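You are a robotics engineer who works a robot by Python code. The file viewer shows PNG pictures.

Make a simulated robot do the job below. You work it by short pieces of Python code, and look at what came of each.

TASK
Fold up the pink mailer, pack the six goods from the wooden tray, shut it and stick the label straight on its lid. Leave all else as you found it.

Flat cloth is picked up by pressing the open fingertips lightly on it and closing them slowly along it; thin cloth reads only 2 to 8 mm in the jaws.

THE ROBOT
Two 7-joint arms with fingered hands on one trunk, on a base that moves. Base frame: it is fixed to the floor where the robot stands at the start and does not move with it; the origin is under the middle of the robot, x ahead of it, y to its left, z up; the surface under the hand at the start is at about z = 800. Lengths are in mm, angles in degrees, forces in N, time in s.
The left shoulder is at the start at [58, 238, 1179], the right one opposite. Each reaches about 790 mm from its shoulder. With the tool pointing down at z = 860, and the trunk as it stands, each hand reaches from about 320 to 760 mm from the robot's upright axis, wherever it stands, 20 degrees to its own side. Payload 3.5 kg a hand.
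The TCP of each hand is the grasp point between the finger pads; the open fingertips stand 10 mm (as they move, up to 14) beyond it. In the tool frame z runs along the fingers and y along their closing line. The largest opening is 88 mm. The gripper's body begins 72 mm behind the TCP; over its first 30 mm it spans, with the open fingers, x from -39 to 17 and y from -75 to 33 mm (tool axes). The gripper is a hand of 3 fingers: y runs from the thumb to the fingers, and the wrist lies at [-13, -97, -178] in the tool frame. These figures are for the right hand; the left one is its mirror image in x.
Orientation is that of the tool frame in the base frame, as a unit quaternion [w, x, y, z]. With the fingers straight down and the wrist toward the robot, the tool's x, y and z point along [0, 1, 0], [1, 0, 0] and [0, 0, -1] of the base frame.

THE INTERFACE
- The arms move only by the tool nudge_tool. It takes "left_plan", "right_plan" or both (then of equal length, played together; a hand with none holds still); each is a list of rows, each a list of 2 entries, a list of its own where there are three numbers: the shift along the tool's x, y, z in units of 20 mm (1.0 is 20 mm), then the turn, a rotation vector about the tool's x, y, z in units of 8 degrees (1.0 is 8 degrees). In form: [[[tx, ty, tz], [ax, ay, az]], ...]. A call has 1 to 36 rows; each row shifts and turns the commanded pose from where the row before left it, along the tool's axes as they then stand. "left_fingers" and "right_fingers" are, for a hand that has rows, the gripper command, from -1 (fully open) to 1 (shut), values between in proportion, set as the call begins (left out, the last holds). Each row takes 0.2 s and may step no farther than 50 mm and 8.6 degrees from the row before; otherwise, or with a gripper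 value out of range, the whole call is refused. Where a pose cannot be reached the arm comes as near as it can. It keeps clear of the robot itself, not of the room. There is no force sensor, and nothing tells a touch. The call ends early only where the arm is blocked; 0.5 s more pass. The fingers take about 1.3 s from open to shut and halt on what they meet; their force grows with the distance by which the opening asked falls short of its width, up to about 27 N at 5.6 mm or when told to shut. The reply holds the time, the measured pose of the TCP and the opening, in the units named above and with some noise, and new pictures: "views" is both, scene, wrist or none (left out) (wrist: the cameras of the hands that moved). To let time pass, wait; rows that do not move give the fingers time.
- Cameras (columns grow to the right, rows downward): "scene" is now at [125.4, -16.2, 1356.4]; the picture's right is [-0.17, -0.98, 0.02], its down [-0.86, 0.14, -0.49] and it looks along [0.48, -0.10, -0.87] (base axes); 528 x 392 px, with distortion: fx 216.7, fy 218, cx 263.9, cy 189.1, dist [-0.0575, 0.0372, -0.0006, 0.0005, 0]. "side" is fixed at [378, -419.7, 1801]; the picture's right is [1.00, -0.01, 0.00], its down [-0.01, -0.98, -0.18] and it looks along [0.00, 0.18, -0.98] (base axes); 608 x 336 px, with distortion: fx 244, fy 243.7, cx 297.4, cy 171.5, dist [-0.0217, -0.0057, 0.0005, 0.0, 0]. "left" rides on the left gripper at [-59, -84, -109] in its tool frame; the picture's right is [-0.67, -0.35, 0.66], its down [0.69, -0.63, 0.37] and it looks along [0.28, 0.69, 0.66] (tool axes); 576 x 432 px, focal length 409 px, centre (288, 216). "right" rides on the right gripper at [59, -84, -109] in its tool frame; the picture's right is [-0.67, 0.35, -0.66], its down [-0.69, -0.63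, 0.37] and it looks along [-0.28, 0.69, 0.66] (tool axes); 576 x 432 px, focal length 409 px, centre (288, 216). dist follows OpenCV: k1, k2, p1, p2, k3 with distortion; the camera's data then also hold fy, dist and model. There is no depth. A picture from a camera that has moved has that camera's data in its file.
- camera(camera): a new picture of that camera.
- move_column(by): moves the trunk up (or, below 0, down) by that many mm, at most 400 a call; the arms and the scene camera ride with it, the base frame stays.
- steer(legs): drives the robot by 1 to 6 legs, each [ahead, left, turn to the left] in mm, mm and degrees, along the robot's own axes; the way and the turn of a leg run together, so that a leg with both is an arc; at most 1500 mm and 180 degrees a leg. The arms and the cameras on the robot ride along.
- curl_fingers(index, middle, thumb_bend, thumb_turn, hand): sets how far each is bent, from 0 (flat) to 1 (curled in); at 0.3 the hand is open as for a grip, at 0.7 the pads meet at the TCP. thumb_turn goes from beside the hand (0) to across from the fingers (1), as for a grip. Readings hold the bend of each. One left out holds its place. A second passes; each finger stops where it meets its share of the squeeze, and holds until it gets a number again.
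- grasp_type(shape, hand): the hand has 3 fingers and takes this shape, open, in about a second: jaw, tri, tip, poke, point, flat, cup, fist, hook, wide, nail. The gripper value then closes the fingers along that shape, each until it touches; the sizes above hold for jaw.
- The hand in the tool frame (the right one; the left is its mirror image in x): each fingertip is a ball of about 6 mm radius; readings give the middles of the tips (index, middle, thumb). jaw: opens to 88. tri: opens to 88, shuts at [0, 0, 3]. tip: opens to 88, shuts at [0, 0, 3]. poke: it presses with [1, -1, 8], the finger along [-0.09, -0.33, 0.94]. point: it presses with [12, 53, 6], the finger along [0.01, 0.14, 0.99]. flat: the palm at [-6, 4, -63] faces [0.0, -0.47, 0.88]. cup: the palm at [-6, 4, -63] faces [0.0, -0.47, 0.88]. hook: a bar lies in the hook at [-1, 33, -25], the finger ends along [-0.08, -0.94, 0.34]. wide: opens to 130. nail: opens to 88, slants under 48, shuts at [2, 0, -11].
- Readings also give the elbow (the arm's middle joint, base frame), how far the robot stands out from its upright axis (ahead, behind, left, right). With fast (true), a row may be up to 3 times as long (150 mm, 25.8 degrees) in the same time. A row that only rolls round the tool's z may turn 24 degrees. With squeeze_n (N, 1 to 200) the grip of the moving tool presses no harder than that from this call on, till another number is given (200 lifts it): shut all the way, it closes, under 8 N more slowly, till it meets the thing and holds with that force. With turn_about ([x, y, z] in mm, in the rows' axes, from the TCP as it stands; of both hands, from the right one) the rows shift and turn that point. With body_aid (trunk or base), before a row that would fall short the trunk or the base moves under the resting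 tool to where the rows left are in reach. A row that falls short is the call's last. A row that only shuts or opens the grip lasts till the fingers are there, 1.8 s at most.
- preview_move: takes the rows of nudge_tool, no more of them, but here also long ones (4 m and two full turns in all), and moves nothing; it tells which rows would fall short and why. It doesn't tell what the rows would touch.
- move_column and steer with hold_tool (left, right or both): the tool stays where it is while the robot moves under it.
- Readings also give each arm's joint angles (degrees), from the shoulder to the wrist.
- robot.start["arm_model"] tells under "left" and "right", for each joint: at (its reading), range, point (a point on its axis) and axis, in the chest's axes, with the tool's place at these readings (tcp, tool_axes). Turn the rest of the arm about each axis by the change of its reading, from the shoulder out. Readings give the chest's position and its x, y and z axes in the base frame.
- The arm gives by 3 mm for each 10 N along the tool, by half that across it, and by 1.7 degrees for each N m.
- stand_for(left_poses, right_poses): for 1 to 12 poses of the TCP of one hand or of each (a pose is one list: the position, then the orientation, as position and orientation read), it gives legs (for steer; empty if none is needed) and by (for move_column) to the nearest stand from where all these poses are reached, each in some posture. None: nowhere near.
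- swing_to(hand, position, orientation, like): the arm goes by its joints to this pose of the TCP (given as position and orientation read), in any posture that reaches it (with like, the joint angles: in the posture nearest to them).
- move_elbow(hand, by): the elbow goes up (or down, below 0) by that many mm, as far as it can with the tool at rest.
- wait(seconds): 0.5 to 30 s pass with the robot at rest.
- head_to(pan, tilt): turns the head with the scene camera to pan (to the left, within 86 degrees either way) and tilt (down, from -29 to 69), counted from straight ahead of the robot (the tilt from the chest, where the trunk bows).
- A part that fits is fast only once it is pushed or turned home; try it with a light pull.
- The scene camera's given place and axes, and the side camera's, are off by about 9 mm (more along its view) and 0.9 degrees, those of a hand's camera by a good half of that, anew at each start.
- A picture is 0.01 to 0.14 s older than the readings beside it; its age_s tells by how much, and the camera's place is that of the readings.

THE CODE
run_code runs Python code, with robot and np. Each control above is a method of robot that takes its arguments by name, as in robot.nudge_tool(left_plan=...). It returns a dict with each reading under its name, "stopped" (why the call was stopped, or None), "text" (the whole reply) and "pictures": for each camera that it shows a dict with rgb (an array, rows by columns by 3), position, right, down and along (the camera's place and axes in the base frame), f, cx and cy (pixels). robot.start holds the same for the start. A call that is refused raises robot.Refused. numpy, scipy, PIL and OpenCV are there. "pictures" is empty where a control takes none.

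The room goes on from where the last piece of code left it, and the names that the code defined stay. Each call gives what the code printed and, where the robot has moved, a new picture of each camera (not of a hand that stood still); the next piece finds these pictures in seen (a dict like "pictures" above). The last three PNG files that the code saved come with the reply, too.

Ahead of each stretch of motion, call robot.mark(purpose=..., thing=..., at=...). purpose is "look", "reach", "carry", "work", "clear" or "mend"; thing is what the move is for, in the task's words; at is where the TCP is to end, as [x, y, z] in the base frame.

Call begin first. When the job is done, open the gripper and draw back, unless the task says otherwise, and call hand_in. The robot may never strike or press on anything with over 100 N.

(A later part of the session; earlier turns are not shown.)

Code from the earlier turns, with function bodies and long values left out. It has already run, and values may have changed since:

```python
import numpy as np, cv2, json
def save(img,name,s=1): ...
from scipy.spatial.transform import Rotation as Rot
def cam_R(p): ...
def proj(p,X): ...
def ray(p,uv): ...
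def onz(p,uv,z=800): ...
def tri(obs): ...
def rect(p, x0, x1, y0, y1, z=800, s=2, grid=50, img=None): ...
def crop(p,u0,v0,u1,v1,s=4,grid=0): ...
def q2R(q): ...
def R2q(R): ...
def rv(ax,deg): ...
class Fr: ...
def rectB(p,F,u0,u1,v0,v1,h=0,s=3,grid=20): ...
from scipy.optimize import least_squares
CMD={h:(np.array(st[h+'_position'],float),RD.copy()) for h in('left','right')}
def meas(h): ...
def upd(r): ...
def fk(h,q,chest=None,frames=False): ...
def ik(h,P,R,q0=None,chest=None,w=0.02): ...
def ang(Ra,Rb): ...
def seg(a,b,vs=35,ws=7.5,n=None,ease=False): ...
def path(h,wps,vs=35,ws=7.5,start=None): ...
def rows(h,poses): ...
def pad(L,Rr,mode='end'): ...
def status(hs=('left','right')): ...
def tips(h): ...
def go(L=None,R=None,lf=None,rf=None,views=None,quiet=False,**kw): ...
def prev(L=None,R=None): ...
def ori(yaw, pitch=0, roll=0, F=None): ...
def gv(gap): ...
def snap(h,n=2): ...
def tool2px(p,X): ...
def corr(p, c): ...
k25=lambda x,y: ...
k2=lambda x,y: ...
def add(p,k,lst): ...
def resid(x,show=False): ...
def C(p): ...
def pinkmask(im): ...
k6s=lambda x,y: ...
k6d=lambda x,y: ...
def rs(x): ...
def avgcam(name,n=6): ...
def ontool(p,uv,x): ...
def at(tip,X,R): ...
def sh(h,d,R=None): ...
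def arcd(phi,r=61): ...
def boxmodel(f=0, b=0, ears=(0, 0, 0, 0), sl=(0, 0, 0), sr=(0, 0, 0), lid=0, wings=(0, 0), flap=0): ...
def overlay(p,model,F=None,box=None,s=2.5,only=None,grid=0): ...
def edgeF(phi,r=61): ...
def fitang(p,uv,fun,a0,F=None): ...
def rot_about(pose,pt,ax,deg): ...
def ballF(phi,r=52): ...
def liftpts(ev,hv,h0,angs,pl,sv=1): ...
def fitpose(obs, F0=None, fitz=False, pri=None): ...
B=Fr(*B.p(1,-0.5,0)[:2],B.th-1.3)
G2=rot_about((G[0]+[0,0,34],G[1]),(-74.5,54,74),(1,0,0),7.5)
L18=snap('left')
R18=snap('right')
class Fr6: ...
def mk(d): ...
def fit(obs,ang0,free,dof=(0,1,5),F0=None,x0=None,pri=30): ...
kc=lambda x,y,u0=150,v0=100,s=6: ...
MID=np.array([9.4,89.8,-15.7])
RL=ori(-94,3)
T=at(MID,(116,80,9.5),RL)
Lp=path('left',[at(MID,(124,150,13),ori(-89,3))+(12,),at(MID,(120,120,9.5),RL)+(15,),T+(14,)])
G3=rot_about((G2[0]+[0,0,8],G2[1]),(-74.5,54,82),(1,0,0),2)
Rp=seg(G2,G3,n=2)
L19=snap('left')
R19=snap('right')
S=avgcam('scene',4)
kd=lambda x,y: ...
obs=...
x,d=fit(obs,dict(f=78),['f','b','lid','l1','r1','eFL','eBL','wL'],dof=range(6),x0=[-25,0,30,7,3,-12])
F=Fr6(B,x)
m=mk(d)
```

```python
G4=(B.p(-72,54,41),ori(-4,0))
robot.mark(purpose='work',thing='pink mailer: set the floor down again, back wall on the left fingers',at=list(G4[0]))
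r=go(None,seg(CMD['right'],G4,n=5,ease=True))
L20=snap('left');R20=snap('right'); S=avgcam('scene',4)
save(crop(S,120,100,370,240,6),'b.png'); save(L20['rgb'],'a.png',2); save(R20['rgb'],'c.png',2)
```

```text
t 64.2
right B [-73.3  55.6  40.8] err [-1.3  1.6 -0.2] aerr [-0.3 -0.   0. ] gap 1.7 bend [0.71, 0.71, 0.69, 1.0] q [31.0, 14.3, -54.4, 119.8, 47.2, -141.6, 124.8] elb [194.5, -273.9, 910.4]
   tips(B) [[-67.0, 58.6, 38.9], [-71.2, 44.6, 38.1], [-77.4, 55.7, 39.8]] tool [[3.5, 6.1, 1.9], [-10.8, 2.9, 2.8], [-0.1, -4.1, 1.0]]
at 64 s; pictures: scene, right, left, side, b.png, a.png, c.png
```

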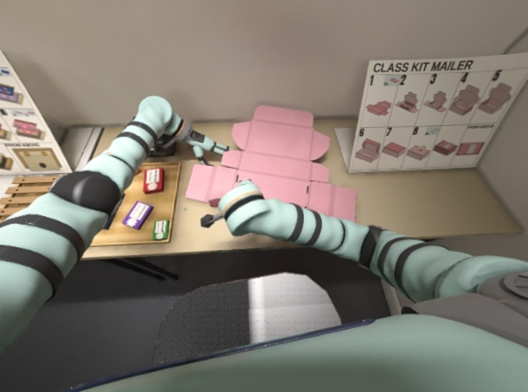

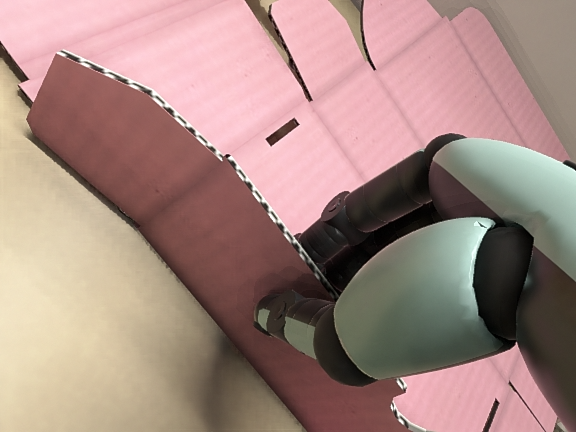

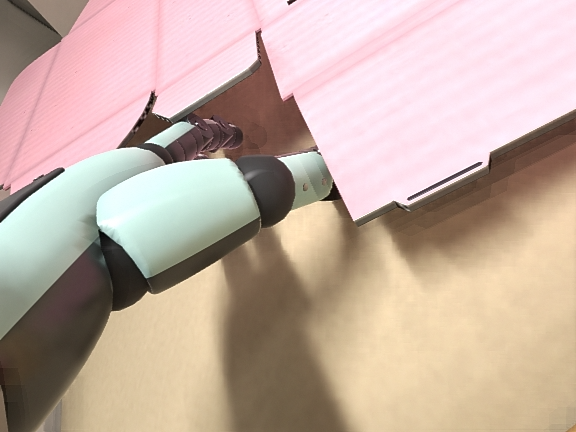

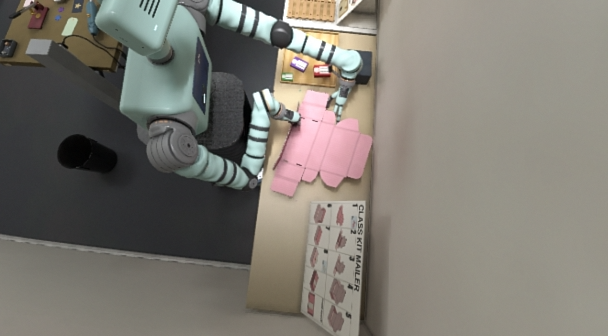

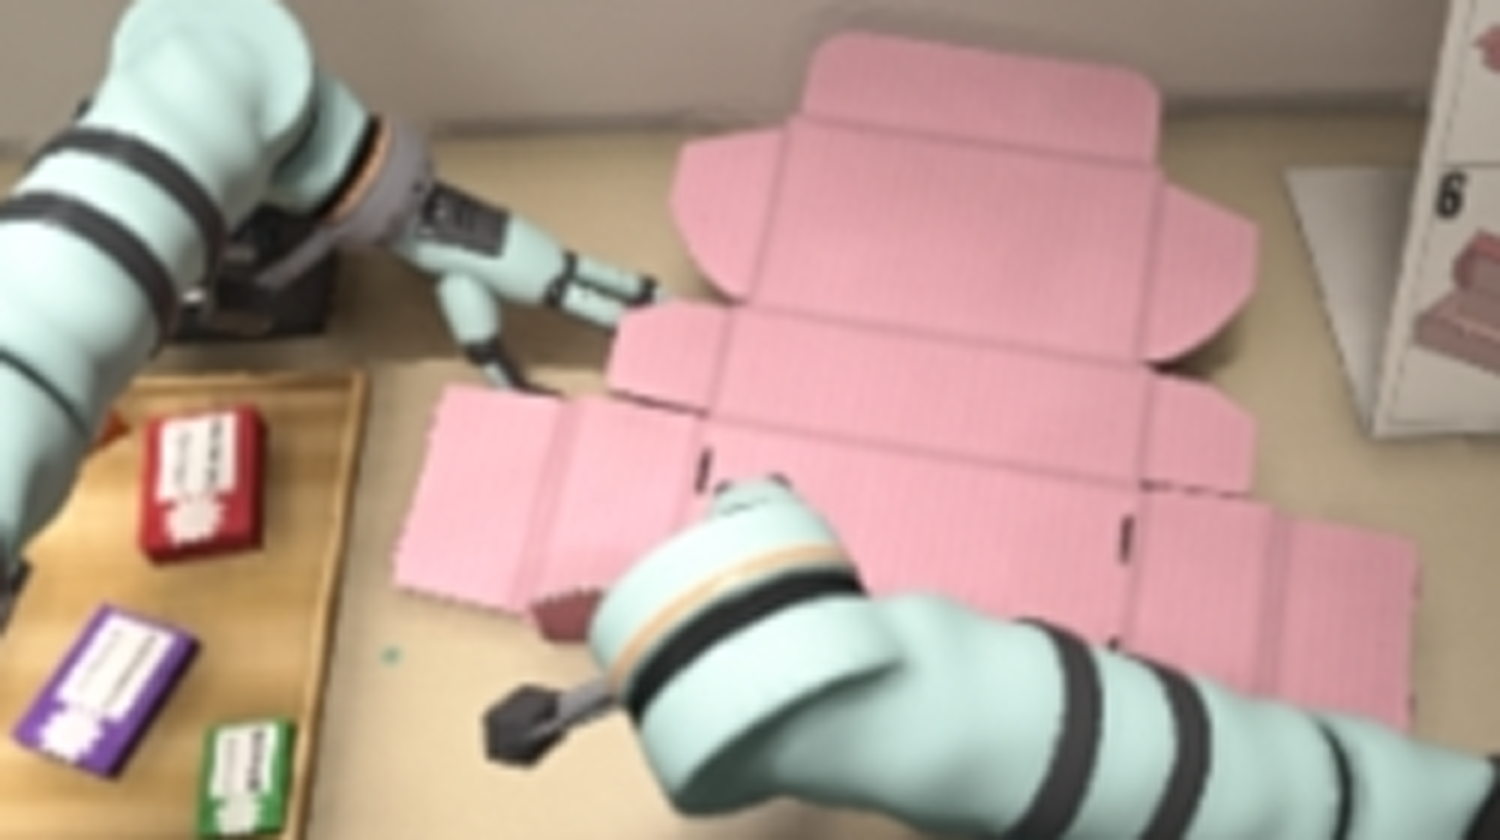

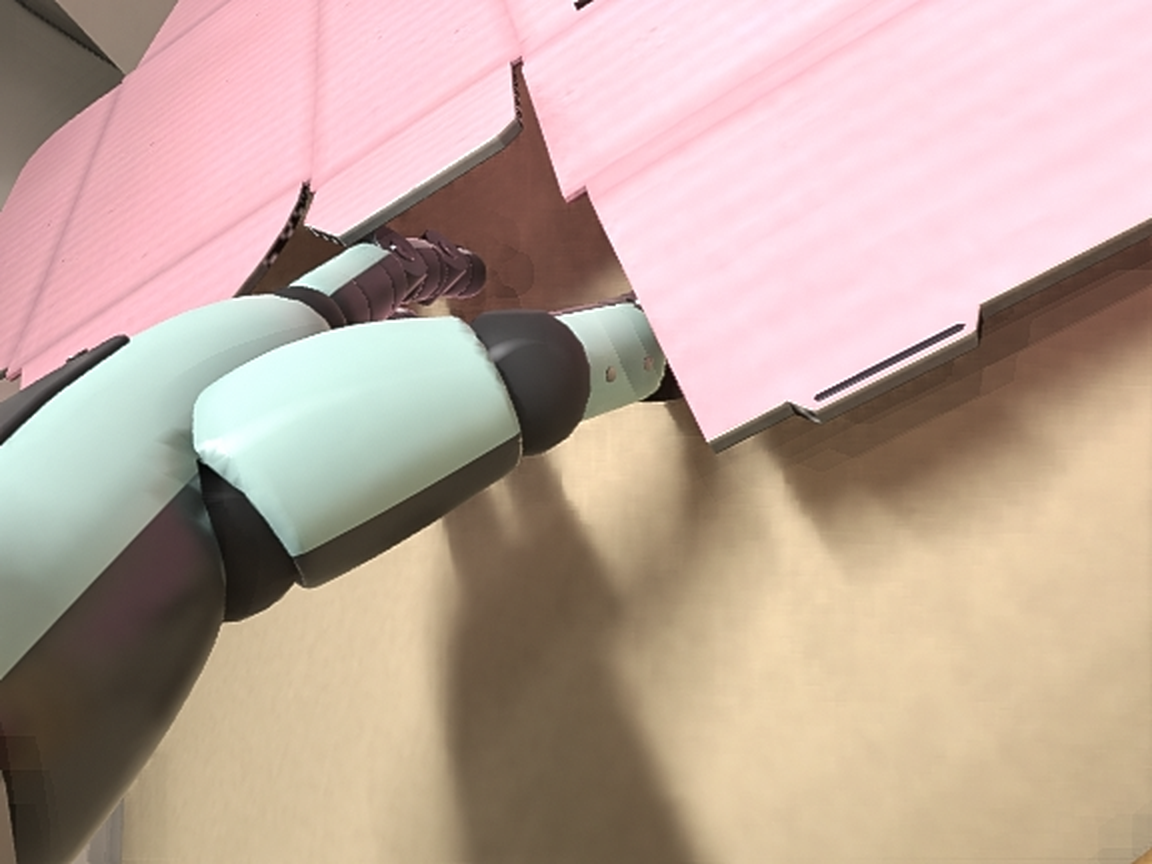

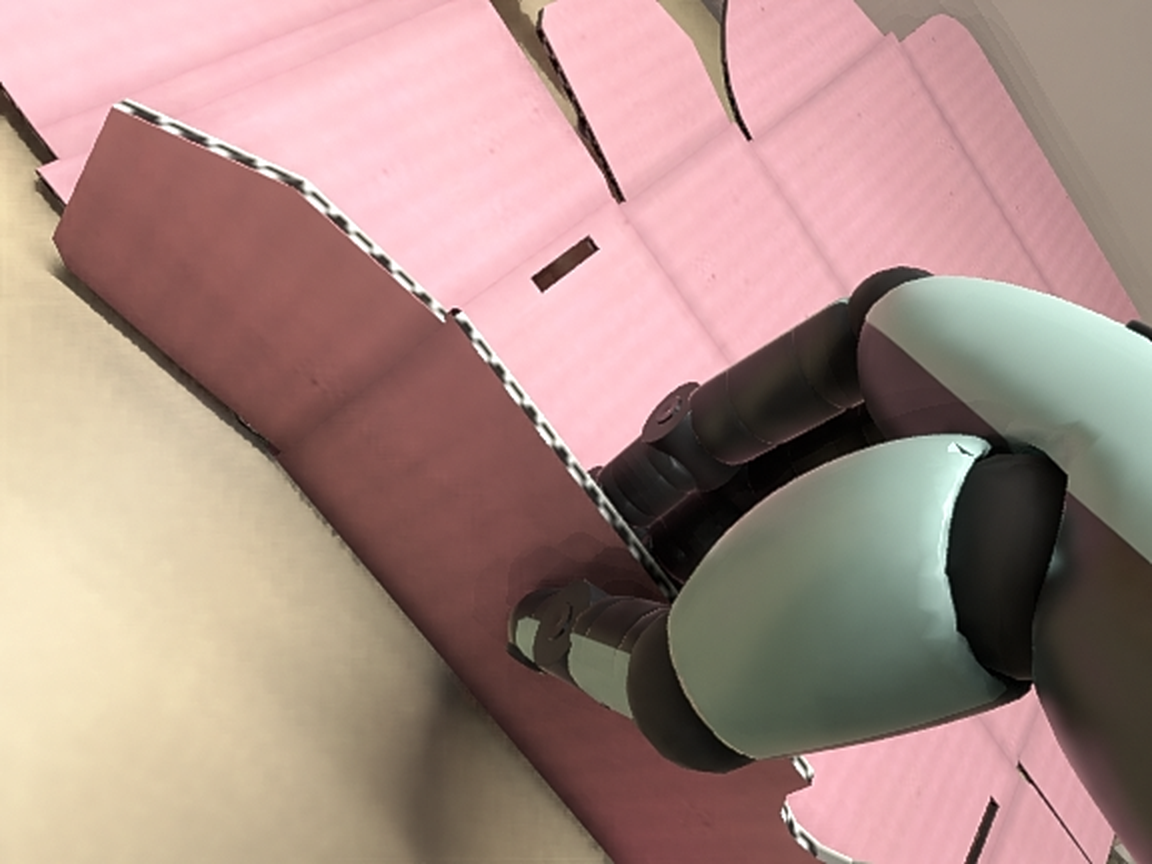

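```python
obs=[(S,kd(622,318),'eBL',3),(S,kd(607,381),'eBL',2),(S,kd(704,416),'floor',0),(S,kd(1143,484),'floor',1),(S,kd(684,145),'wL',6),(S,kd(669,201),'wL',5),(S,kd(784,117),'lid',1),(S,kd(1165,166),'lid',2),(S,kd(446,385),'innerL',1),(S,kd(393,585),'innerL',10),(S,kd(1415,541),'innerR',1),(S,kd(1135,364),'lid',3),(S,kd(1255,226),'wR',6),
(R20,k2(531,278),'slot11',3),(R20,k2(589,236),'slot11',2),(R20,k2(599,249),'slot11',1),(R20,k2(543,293),'slot11',0),(R20,k2(458,310),'front',1),(R20,k2(122,100),'eFL',3),(R20,k2(279,455),'front',0),(R20,k2(36,168),'outerL',2),(R20,k2(892,34),'lid',1),
(L20,k2(338,236),'eBL',3),(L20,k2(511,122),'eBL',2),(L20,k2(712,442),'innerL',1),(L20,k2(565,201),'outerL',1)]
x,d=fit(obs,dict(f=90),['f','b','lid','l1','r1','eFL','eBL','wL'],dof=range(6),x0=[-25,0,12,0,-12,-12])
F=Fr6(B,x); m=mk(d)
for n in('back','eBL','wL','innerL','floor','front'): print(n,B.inv(F.p(m[n])).round().astype(int).tolist())
status(['left']);print('L tips in blank',F.inv(B.p(tips('left'))).round(1)); print('R tips in blank',F.inv(B.p(tips('right'))).round(1))
save(overlay(L20,m,F,s=2),'a.png'); Dd=avgcam('side',8); save(overlay(Dd,m,F,(290,60,380,150),12),'b.png')
```

```text
pose [-32.4 -10.2  13.8  -0.8 -14.3 -13.9] {'f': 105.0, 'b': 1.1, 'lid': -1.0, 'l1': 3.9, 'r1': 0.7, 'eFL': -9.4, 'eBL': 13.6, 'wL': 3.0} res [0.9 0.5 0.4 0.4 0.7 1.1 1.2 0.8 0.3 1.1 0.  0.6 1.1 0.2 0.1 0.1 0.4 0.2
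 0.6 0.4 1.3 0.1 0.9 3.7 0.9 1.3]
back [[46, 78, 28], [103, 64, 44], [52, -139, 46], [-5, -125, 30]]
eBL [[49, 77, 28], [58, 124, 39], [62, 127, 41], [94, 119, 50], [104, 92, 48], [101, 64, 43]]
wL [[103, 56, 44], [107, 66, 45], [116, 76, 47], [129, 85, 50], [144, 91, 54], [157, 96, 57], [192, 87, 66], [196, 33, 69]]
innerL [[58, 149, 30], [69, 207, 32], [60, 209, 30], [60, 212, 30], [43, 216, 26], [41, 213, 25], [4, 223, 15], [3, 226, 15], [-14, 230, 11], [-15, 227, 10], [-24, 230, 8], [-40, 173, 4]]
floor [[47, 81, 28], [-6, -127, 30], [-112, -101, 3], [-60, 107, 0]]
front [[-60, 104, -1], [-59, 105, 60], [-82, 15, 62], [-82, 13, 56], [-83, 9, 52], [-85, 3, 51], [-86, -2, 52], [-87, -6, 56], [-87, -7, 62], [-110, -98, 63], [-111, -98, 2]]
left B [113.5 170.   -8.7] err [0.7 0.7 2.2] aerr [0.  0.1 0.2] gap 53.8 bend [0.01, 0.0, 0.93, 0.27] q [63.9, 12.0, -25.6, 29.2, 104.0, -93.6, -63.2] elb [325.3, 228.1, 1039.0]
   tips(B) [[92.8, 93.5, 16.6], [117.0, 80.7, 11.7], [69.1, 158.1, 15.3]] tool [[-15.6, 78.9, -21.2], [9.4, 89.8, -15.7], [-43.6, 16.0, -23.1]]
L tips in blank [[ 94.4 131.  -19.3]
 [118.9 124.6 -30.7]
 [ 56.7 187.9 -10.2]]
R tips in blank [[-42.3  58.   37.5]
 [-43.2  43.3  36.7]
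 [-51.2  52.6  40.6]]
at 64 s; pictures: a.png, b.png
```

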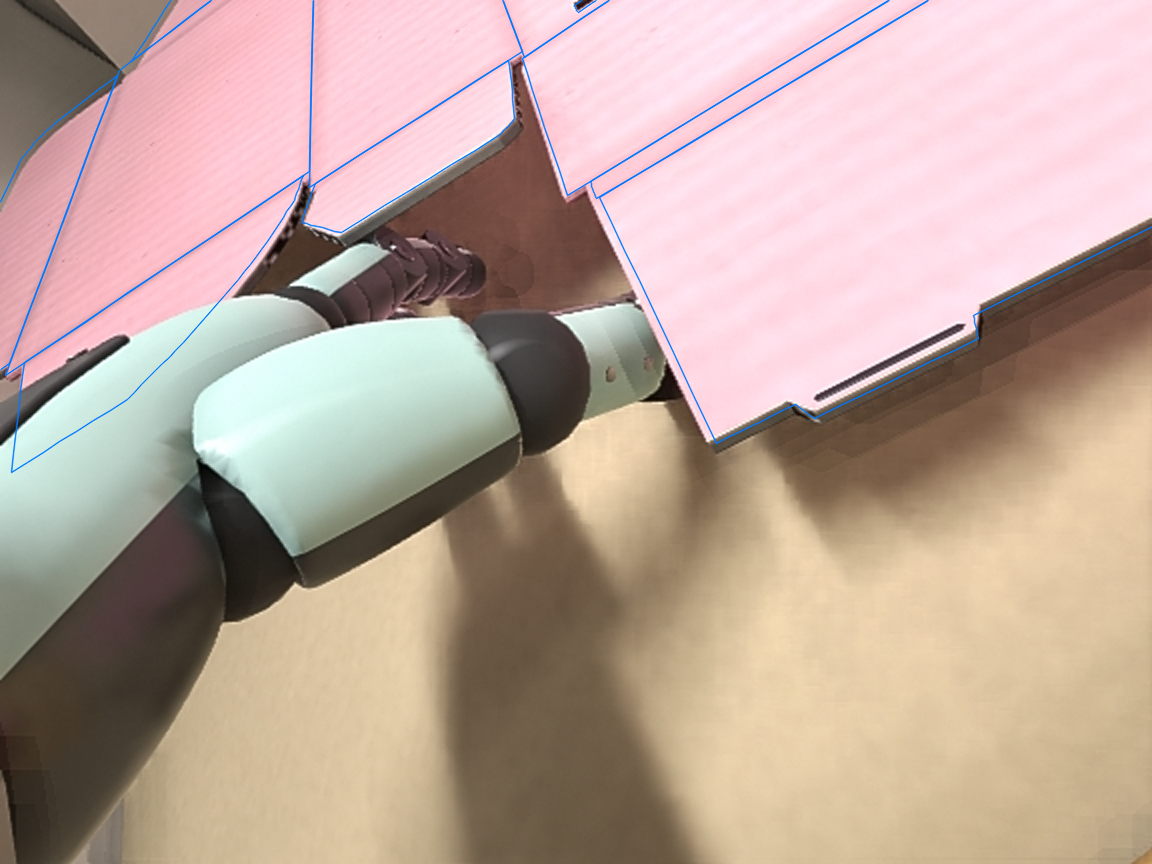

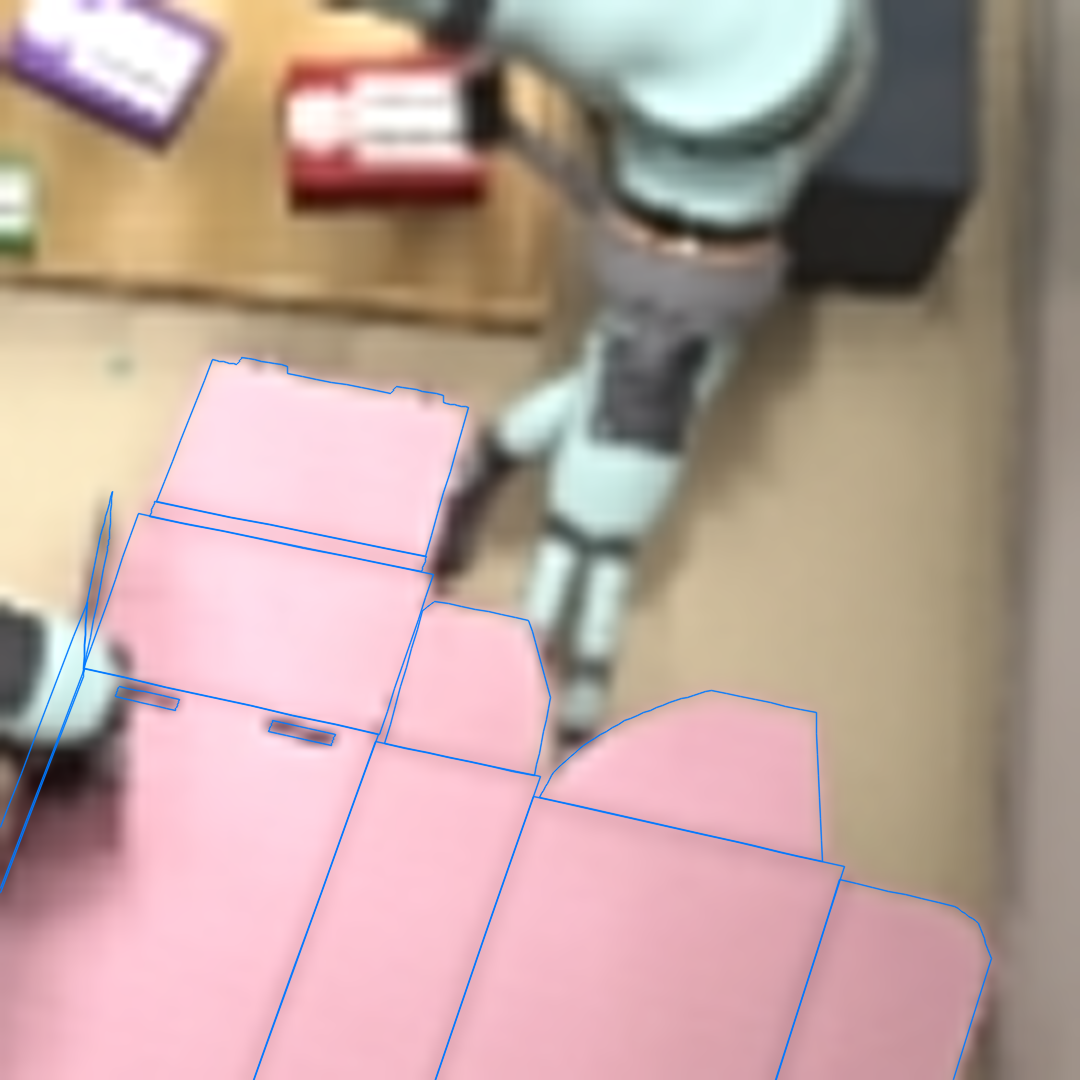

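```python
robot.mark(purpose='mend',thing='pink mailer: turn it straight again and get the fingers under the back wall',at=list(at(MID,(113,87,10),RL)[0]))
L_=CMD['left']; R_=CMD['right']; Lp=[];Rp=[]
for t in(0.15,0.4,0.7,0.92,1):
    a=13*t; c=np.array([166,65,0.]); dlt=rv([0,0,1],a)@c-c+[0,0,14*t]
    Lp.append((L_[0]+B.R@dlt,L_[1])); q=rot_about(R_,(-72,54,41),(0,0,1),a); Rp.append((q[0]+[0,0,1.5*min(1,3*t)],q[1]))
R2_=(Rp[-1][0]+[0,0,-6.5],Rp[-1][1])
Lp+=[Lp[-1]]; Rp+=[R2_]
sl=seg(Lp[-1],at(MID,(113,87,10),RL),n=5); Lp+=sl; Rp+=[R2_]*5
prev(Lp,Rp); r=go(Lp,Rp)
L21=snap('left');R21=snap('right'); S=avgcam('scene',4)
save(crop(S,120,90,370,240,6),'b.png'); save(L21['rgb'],'a.png',2); save(R21['rgb'],'c.png',2)
```

```text
every row is in reach
left fingertips at the last pose, as now bent (base frame): [[537.0, -1.0, 817.0], [560.0, -15.0, 812.0], [522.0, 66.0, 815.0]]
right fingertips at the last pose, as now bent (base frame): [[378.0, -24.0, 834.0], [376.0, -38.0, 833.0], [369.0, -28.0, 835.0]]
t 66.9
left B [107.9 176.3  -7.8] err [-1.9  0.   2.6] aerr [-0.1  0.1  0.1] gap 54.9 bend [0.1, 0.0, 0.92, 0.32] q [61.7, 13.4, -25.1, 33.7, 103.9, -95.0, -60.9] elb [322.5, 242.7, 1029.7]
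   tips(B) [[100.1, 104.3, 10.0], [111.3, 87.1, 12.7], [62.4, 162.9, 15.7]] tool [[-2.9, 73.3, -13.8], [9.4, 89.8, -15.7], [-44.5, 17.8, -22.5]]
right B [-72.4  56.4  39.3] err [-0.4  2.4  3.3] aerr [ 0.  -0.2 -0.1] gap 1.8 bend [0.71, 0.71, 0.69, 1.0] q [36.7, 23.4, -58.9, 122.9, 48.0, -126.5, 114.1] elb [221.9, -313.5, 935.3]
   tips(B) [[-68.1, 60.9, 36.9], [-68.8, 48.1, 35.8], [-77.1, 54.7, 38.4]] tool [[3.8, 4.9, 2.4], [-8.7, 2.3, 3.5], [-0.9, -4.9, 0.9]]
at 67 s; pictures: scene, right, left, side, b.png, a.png, c.png
```

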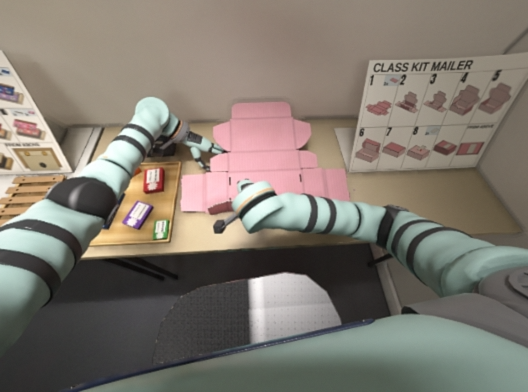

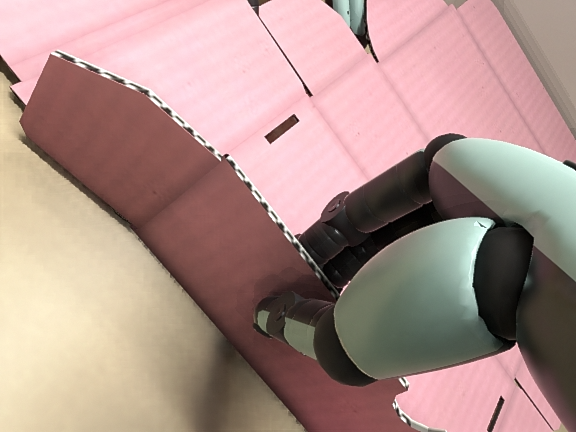

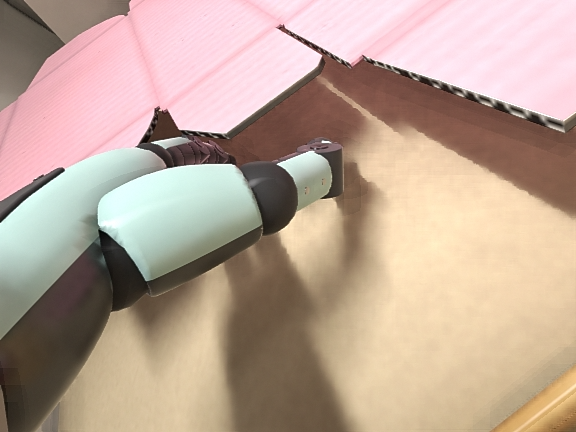

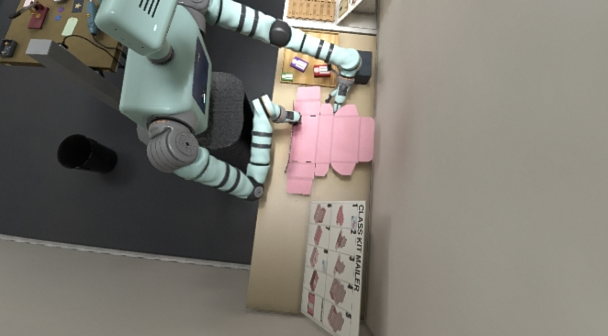

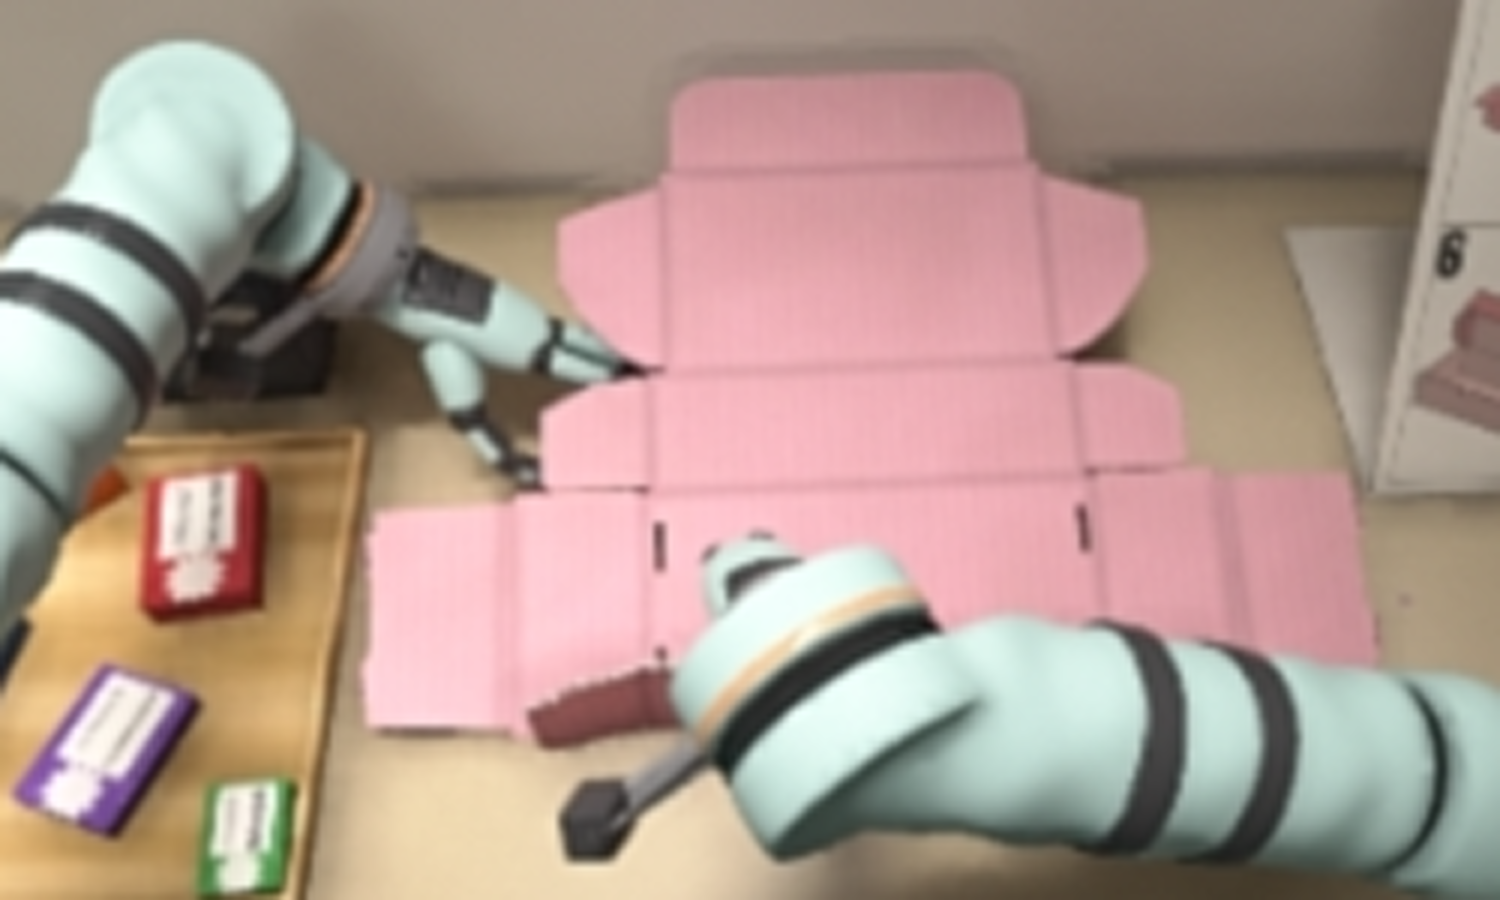

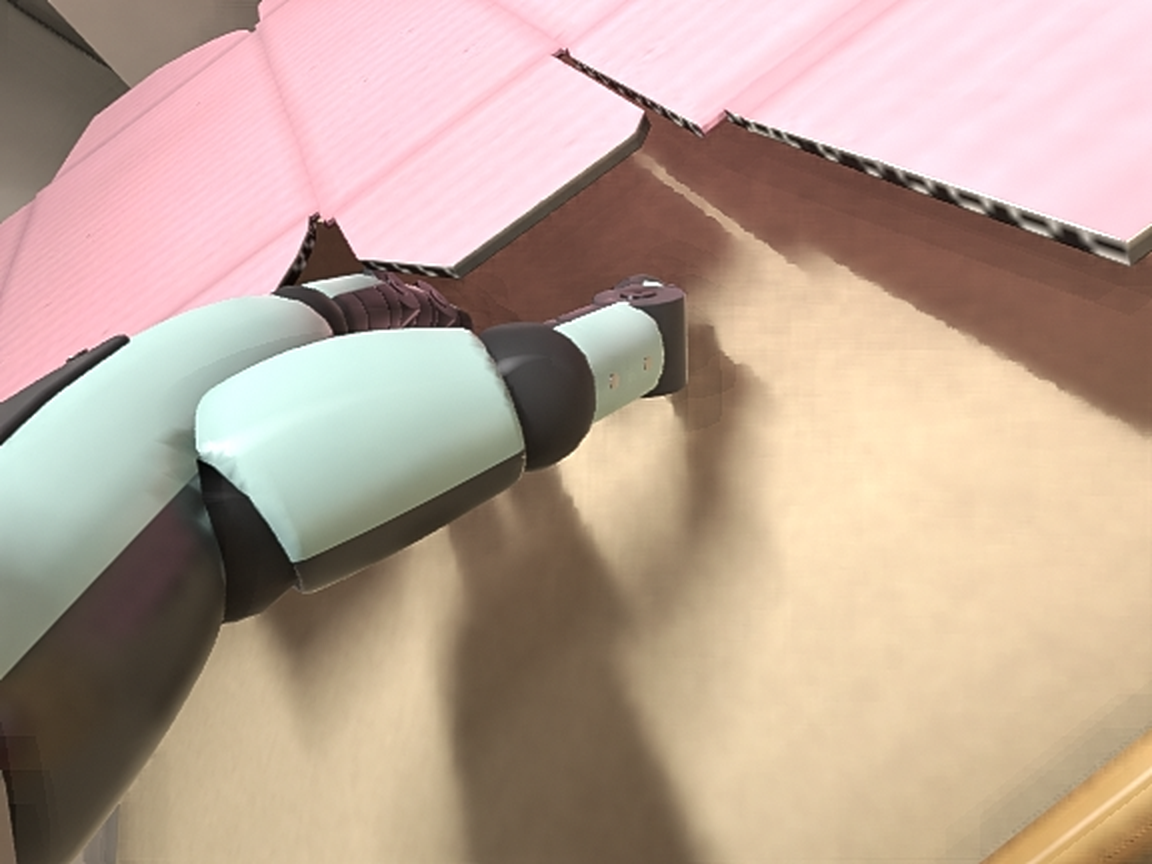

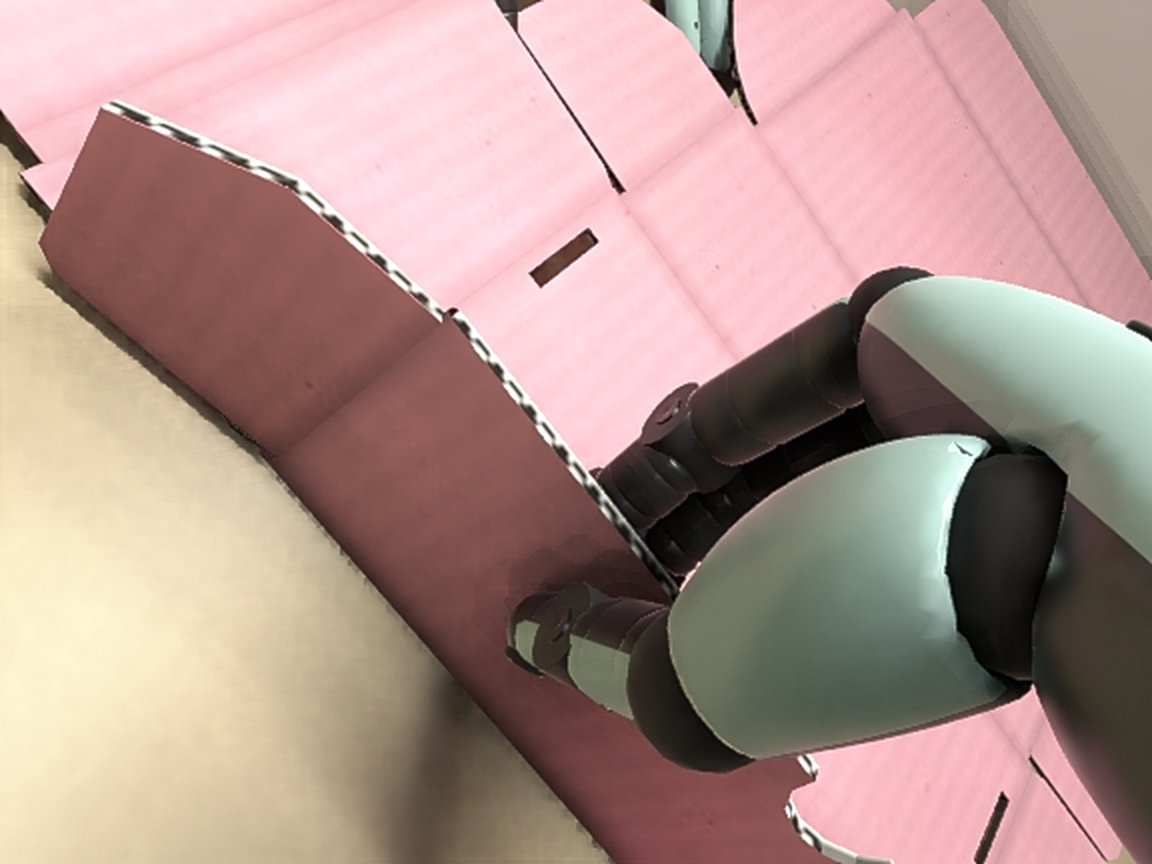

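```python
kd=lambda x,y:kc(x,y,120,90,6)
obs=[(S,kd(541,412),'eBL',3),(S,kd(648,491),'floor',0),(S,kd(1091,472),'floor',1),(S,kd(559,225),'wL',6),(S,kd(559,272),'wL',5),(S,kd(662,176),'lid',1),(S,kd(1036,165),'lid',2),(S,kd(375,515),'innerL',1),(S,kd(364,724),'innerL',10),(S,kd(1342,475),'innerR',1),(S,kd(1059,357),'lid',3),(S,kd(1141,204),'wR',6),
(R21,k2(529,273),'slot11',3),(R21,k2(588,228),'slot11',2),(R21,k2(599,239),'slot11',1),(R21,k2(541,288),'slot11',0),(R21,k2(456,310),'front',1),(R21,k2(112,100),'eFL',3),(R21,k2(272,460),'front',0),(R21,k2(20,175),'outerL',2),(R21,k2(903,9),'lid',1),
(L21,k2(452,267),'eBL',3),(L21,k2(640,128),'eBL',2),(L21,k2(1128,240),'innerL',1),(L21,k2(703,126),'outerL',1),(L21,k2(362,259),'eBL',4)]
x,d=fit(obs,dict(f=100),['f','b','lid','l1','r1','eFL','eBL','wL'],dof=range(6),x0=[-15,0,12,0,-14,0])
F=Fr6(B,x); m=mk(d)
for n in('back','eBL','wL','innerL','floor','front'): print(n,B.inv(F.p(m[n])).round().astype(int).tolist())
print('L tips in blank',F.inv(B.p(tips('left'))).round(1)); print('R tips in blank',F.inv(B.p(tips('right'))).round(1))
```

```text
pose [-18.8   0.5  15.   -0.5 -15.7  -0.2] {'f': 107.0, 'b': 1.2, 'lid': -1.1, 'l1': 5.4, 'r1': -1.5, 'eFL': -9.3, 'eBL': 4.5, 'wL': 6.6} res [0.4 0.6 0.5 1.8 2.9 0.1 0.7 0.8 0.5 0.9 0.3 0.4 0.1 0.2 0.6 0.2 0.1 0.5
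 0.7 3.  0.9 1.1 1.5 3.5 0.6 0.8]
back [[36, 105, 31], [94, 105, 48], [93, -104, 50], [35, -104, 32]]
eBL [[39, 105, 32], [38, 153, 35], [42, 157, 36], [75, 157, 46], [89, 132, 49], [92, 105, 48]]
wL [[96, 97, 49], [97, 107, 51], [104, 119, 54], [114, 131, 58], [126, 141, 63], [138, 148, 67], [173, 148, 77], [191, 97, 76]]
innerL [[30, 176, 35], [27, 235, 39], [17, 235, 37], [16, 238, 37], [-1, 238, 32], [-2, 235, 31], [-40, 235, 21], [-41, 238, 20], [-59, 238, 16], [-60, 235, 15], [-69, 235, 12], [-70, 176, 7]]
floor [[36, 108, 31], [35, -107, 32], [-74, -107, 2], [-73, 108, 0]]
front [[-73, 105, 0], [-71, 106, 61], [-72, 12, 61], [-72, 11, 56], [-72, 7, 52], [-72, 1, 51], [-72, -5, 52], [-72, -9, 56], [-72, -10, 62], [-72, -103, 62], [-74, -104, 1]]
L tips in blank [[112.7 104.5 -36.1]
 [124.3  87.4 -36.6]
 [ 77.8 162.9 -19.9]]
R tips in blank [[-41.8  60.   35. ]
 [-42.6  47.2  34. ]
 [-50.   53.7  38.8]]
at 67 s; pictures: none, as the robot has not moved
```

```python
B=Fr(*B.p(-17,0.5,0)[:2],B.th-0.2)
P1=(B.p(-52,54,4.5),ori(4,-4))
robot.mark(purpose='work',thing='pink mailer: press the floor flat and hold it',at=list(P1[0]))
R_=CMD['right']; R_u=(R_[0]+[0,0,3],R_[1])
Rp=[R_u]*4+seg(R_u,(B.p(-51,54,20),P1[1]),n=3)+seg((B.p(-51,54,20),P1[1]),P1,n=4)
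r=go(None,Rp,rf=gv(58)); status(['left'])
L22=snap('left');R22=snap('right'); S=avgcam('scene',4); m=mk(dict(f=75,b=25))
save(overlay(S,m,None,(120,70,370,240),6),'b.png'); save(L22['rgb'],'a.png',2); save(overlay(R22,m,s=2),'c.png')
```

```text
t 69.6
right B [-51.   55.6  14.4] err [1.  1.6 9.9] aerr [ 0.2 -1.7 -0.2] gap 59.4 bend [0.43, 0.44, 0.43, 0.99] q [35.6, 21.6, -59.0, 117.0, 46.2, -124.3, 116.5] elb [216.5, -308.2, 931.7]
   tips(B) [[-17.4, 62.9, 9.0], [-16.7, 47.0, 10.2], [-86.7, 53.8, 12.7]] tool [[5.1, 34.2, 4.1], [-10.8, 33.9, 2.8], [0.6, -35.6, 3.1]]
left B [123.7 177.1  -9.6] err [-2.5  0.9  0.8] aerr [ 0.5 -0.1 -0. ] gap 54.6 bend [0.02, 0.0, 0.91, 0.32] q [61.8, 13.3, -25.3, 33.2, 103.5, -94.7, -61.3] elb [324.1, 239.4, 1029.7]
   tips(B) [[109.4, 99.8, 13.6], [126.6, 87.4, 10.8], [79.6, 162.3, 14.2]] tool [[-9.1, 79.0, -19.8], [8.9, 90.1, -16.4], [-43.0, 18.8, -23.1]]
at 70 s; pictures: scene, right, side, b.png, a.png, c.png
```

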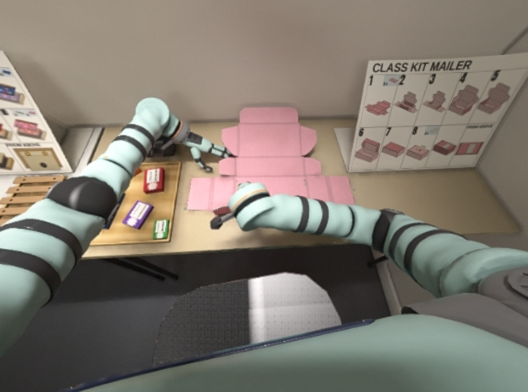

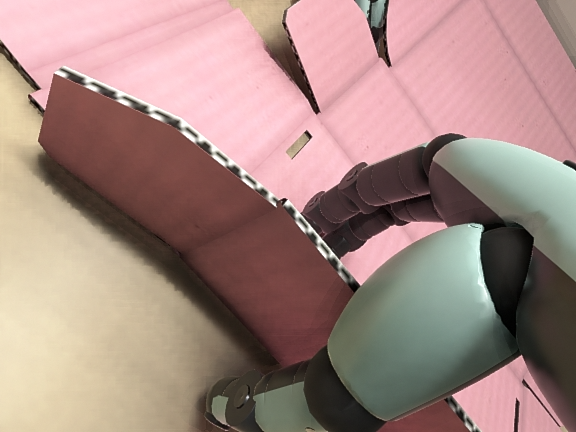

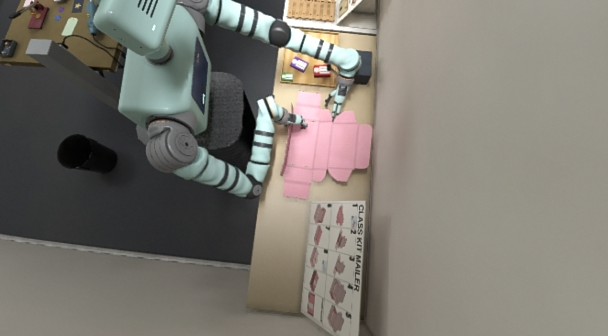

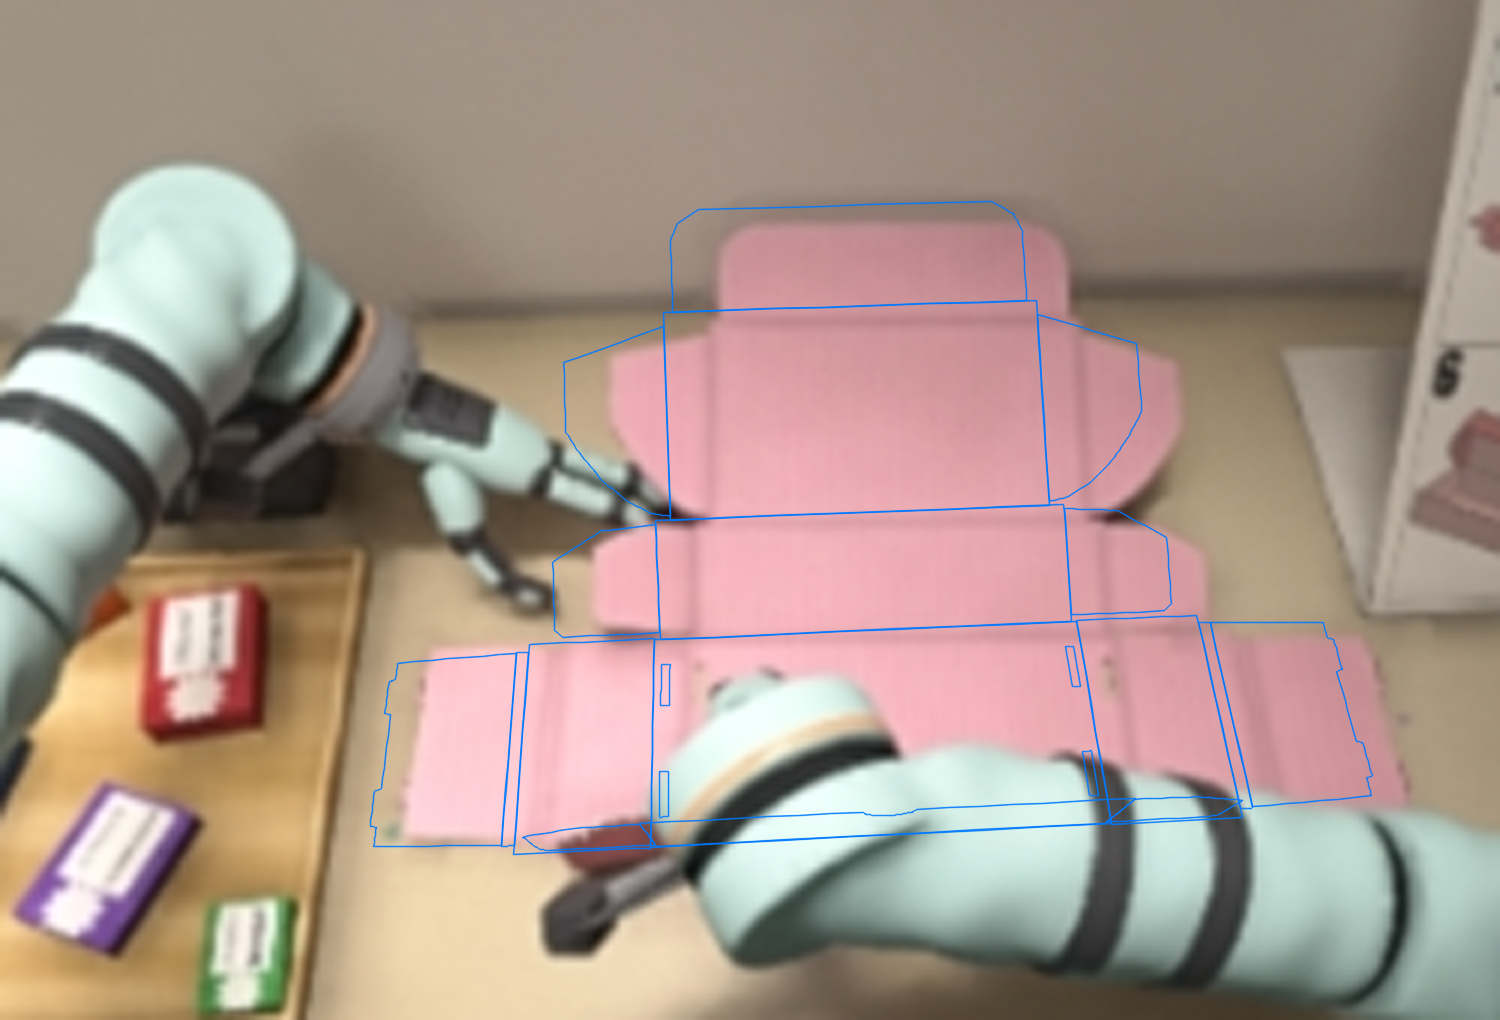

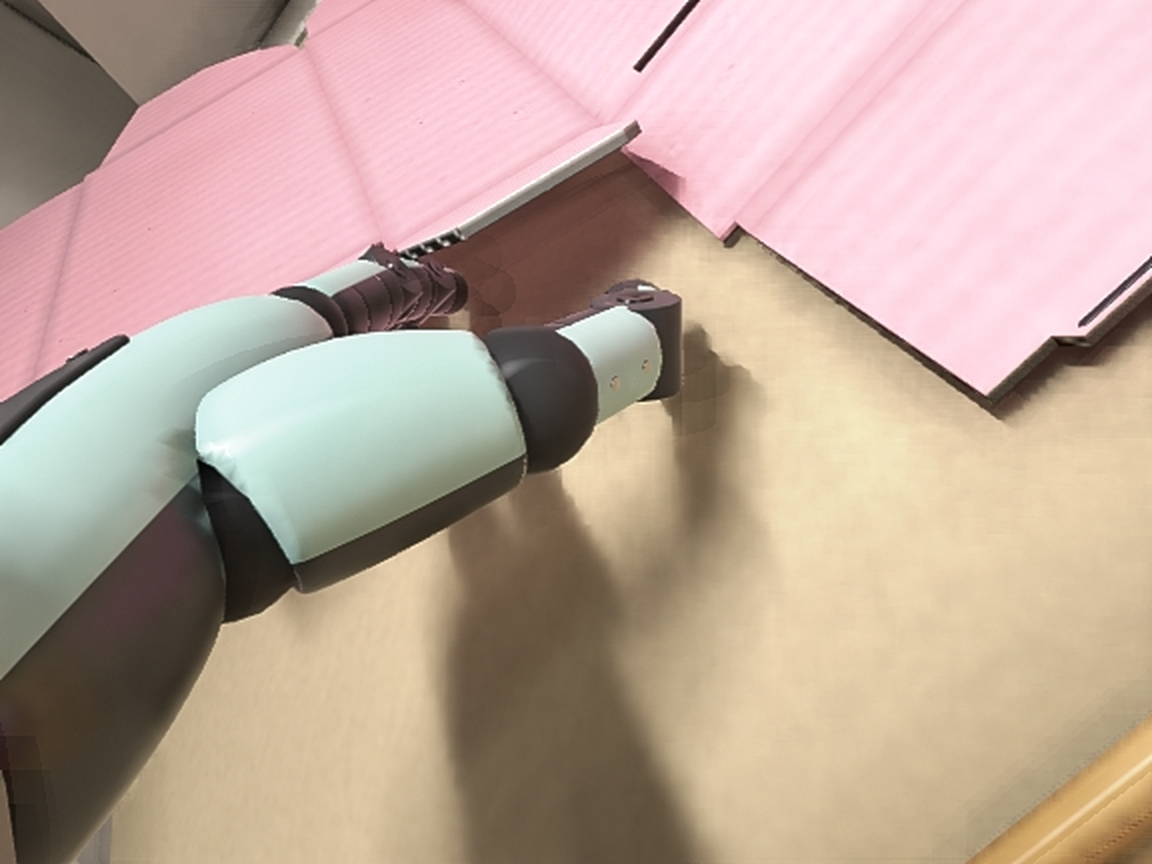

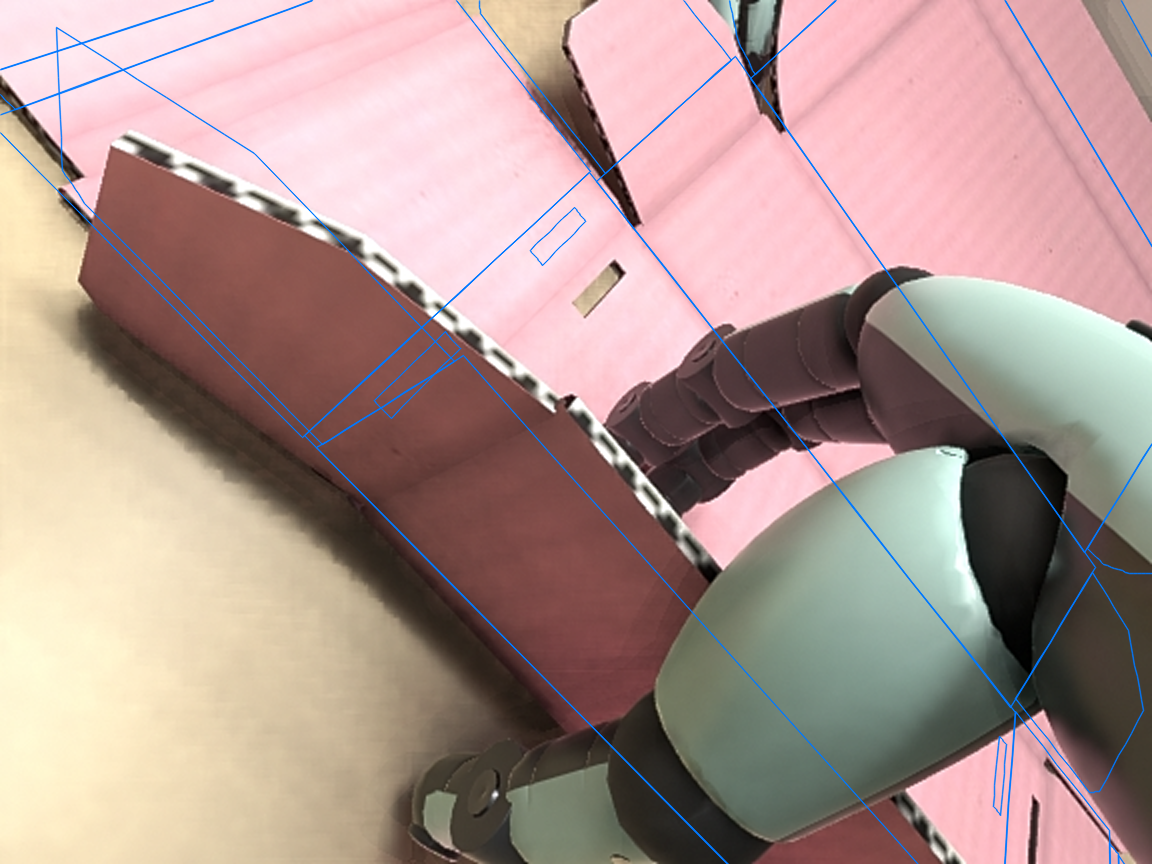

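```python
kd=lambda x,y:kc(x,y,120,70,6)
obs=[(S,kd(692,637),'floor',0),(S,kd(1115,630),'floor',1),(S,kd(610,361),'wL',6),(S,kd(712,320),'lid',1),(S,kd(1078,320),'lid',2),(S,kd(432,648),'innerL',1),(S,kd(406,835),'innerL',10),(S,kd(1363,638),'innerR',1),(S,kd(1092,518),'lid',3),(S,kd(1178,364),'wR',6),
(R22,k2(572,302),'slot11',3),(R22,k2(615,260),'slot11',2),(R22,k2(626,272),'slot11',1),(R22,k2(584,318),'slot11',0),(R22,k2(574,396),'front',1),(R22,k2(130,131),'eFL',3),(R22,k2(58,188),'outerL',2),(R22,k2(570,20),'eBL',2),
(L22,k2(458,228),'eBL',3),(L22,k2(625,126),'eBL',2),(L22,k2(985,394),'innerL',1),(L22,k2(723,239),'outerL',1)]
x,d=fit(obs,dict(f=80,b=25),['f','b','lid','l1','eFL','eBL','wL'],x0=[0,-18,0,0,0,-1])
B=Fr(*B.p(x[0],x[1],0)[:2],B.th+x[5]); print(B.o,B.th); status()
```

```text
pose [ -4.8 -14.7   0.    0.    0.   -2.4] {'f': 82.0, 'b': 21.3, 'lid': 0.0, 'l1': 2.3, 'eFL': -9.9, 'eBL': 23.6, 'wL': 5.9} res [0.9 1.4 0.  0.3 0.2 0.6 2.  1.7 1.2 0.1 0.4 0.2 0.5 0.1 0.9 0.5 4.3 1.1
 1.3 0.5 3.6 1.1]
[ 416.04339394 -103.11303319  800.        ] -8.720779539681876
left B [120.3 197.1  -9.6] err [-2.5  0.8  0.8] aerr [ 0.5 -0.1 -0. ] gap 54.6 bend [0.02, 0.0, 0.91, 0.32] q [61.8, 13.3, -25.3, 33.2, 103.5, -94.7, -61.3] elb [324.1, 239.4, 1029.7]
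   tips(B) [[109.2, 119.3, 13.6], [127.0, 107.6, 10.8], [76.8, 180.4, 14.2]] tool [[-9.1, 79.0, -19.8], [8.9, 90.1, -16.4], [-43.0, 18.8, -23.1]]
right B [-49.2  68.2  14.4] err [0.9 1.6 9.9] aerr [ 0.3 -1.7 -0.2] gap 59.4 bend [0.43, 0.44, 0.43, 0.99] q [35.6, 21.6, -59.0, 117.0, 46.2, -124.3, 116.5] elb [216.5, -308.2, 931.7]
   tips(B) [[-15.9, 77.0, 9.0], [-14.4, 61.2, 10.2], [-84.7, 65.0, 12.7]] tool [[5.1, 34.2, 4.1], [-10.8, 33.9, 2.8], [0.6, -35.6, 3.1]]
at 70 s; pictures: none, as the robot has not moved
```

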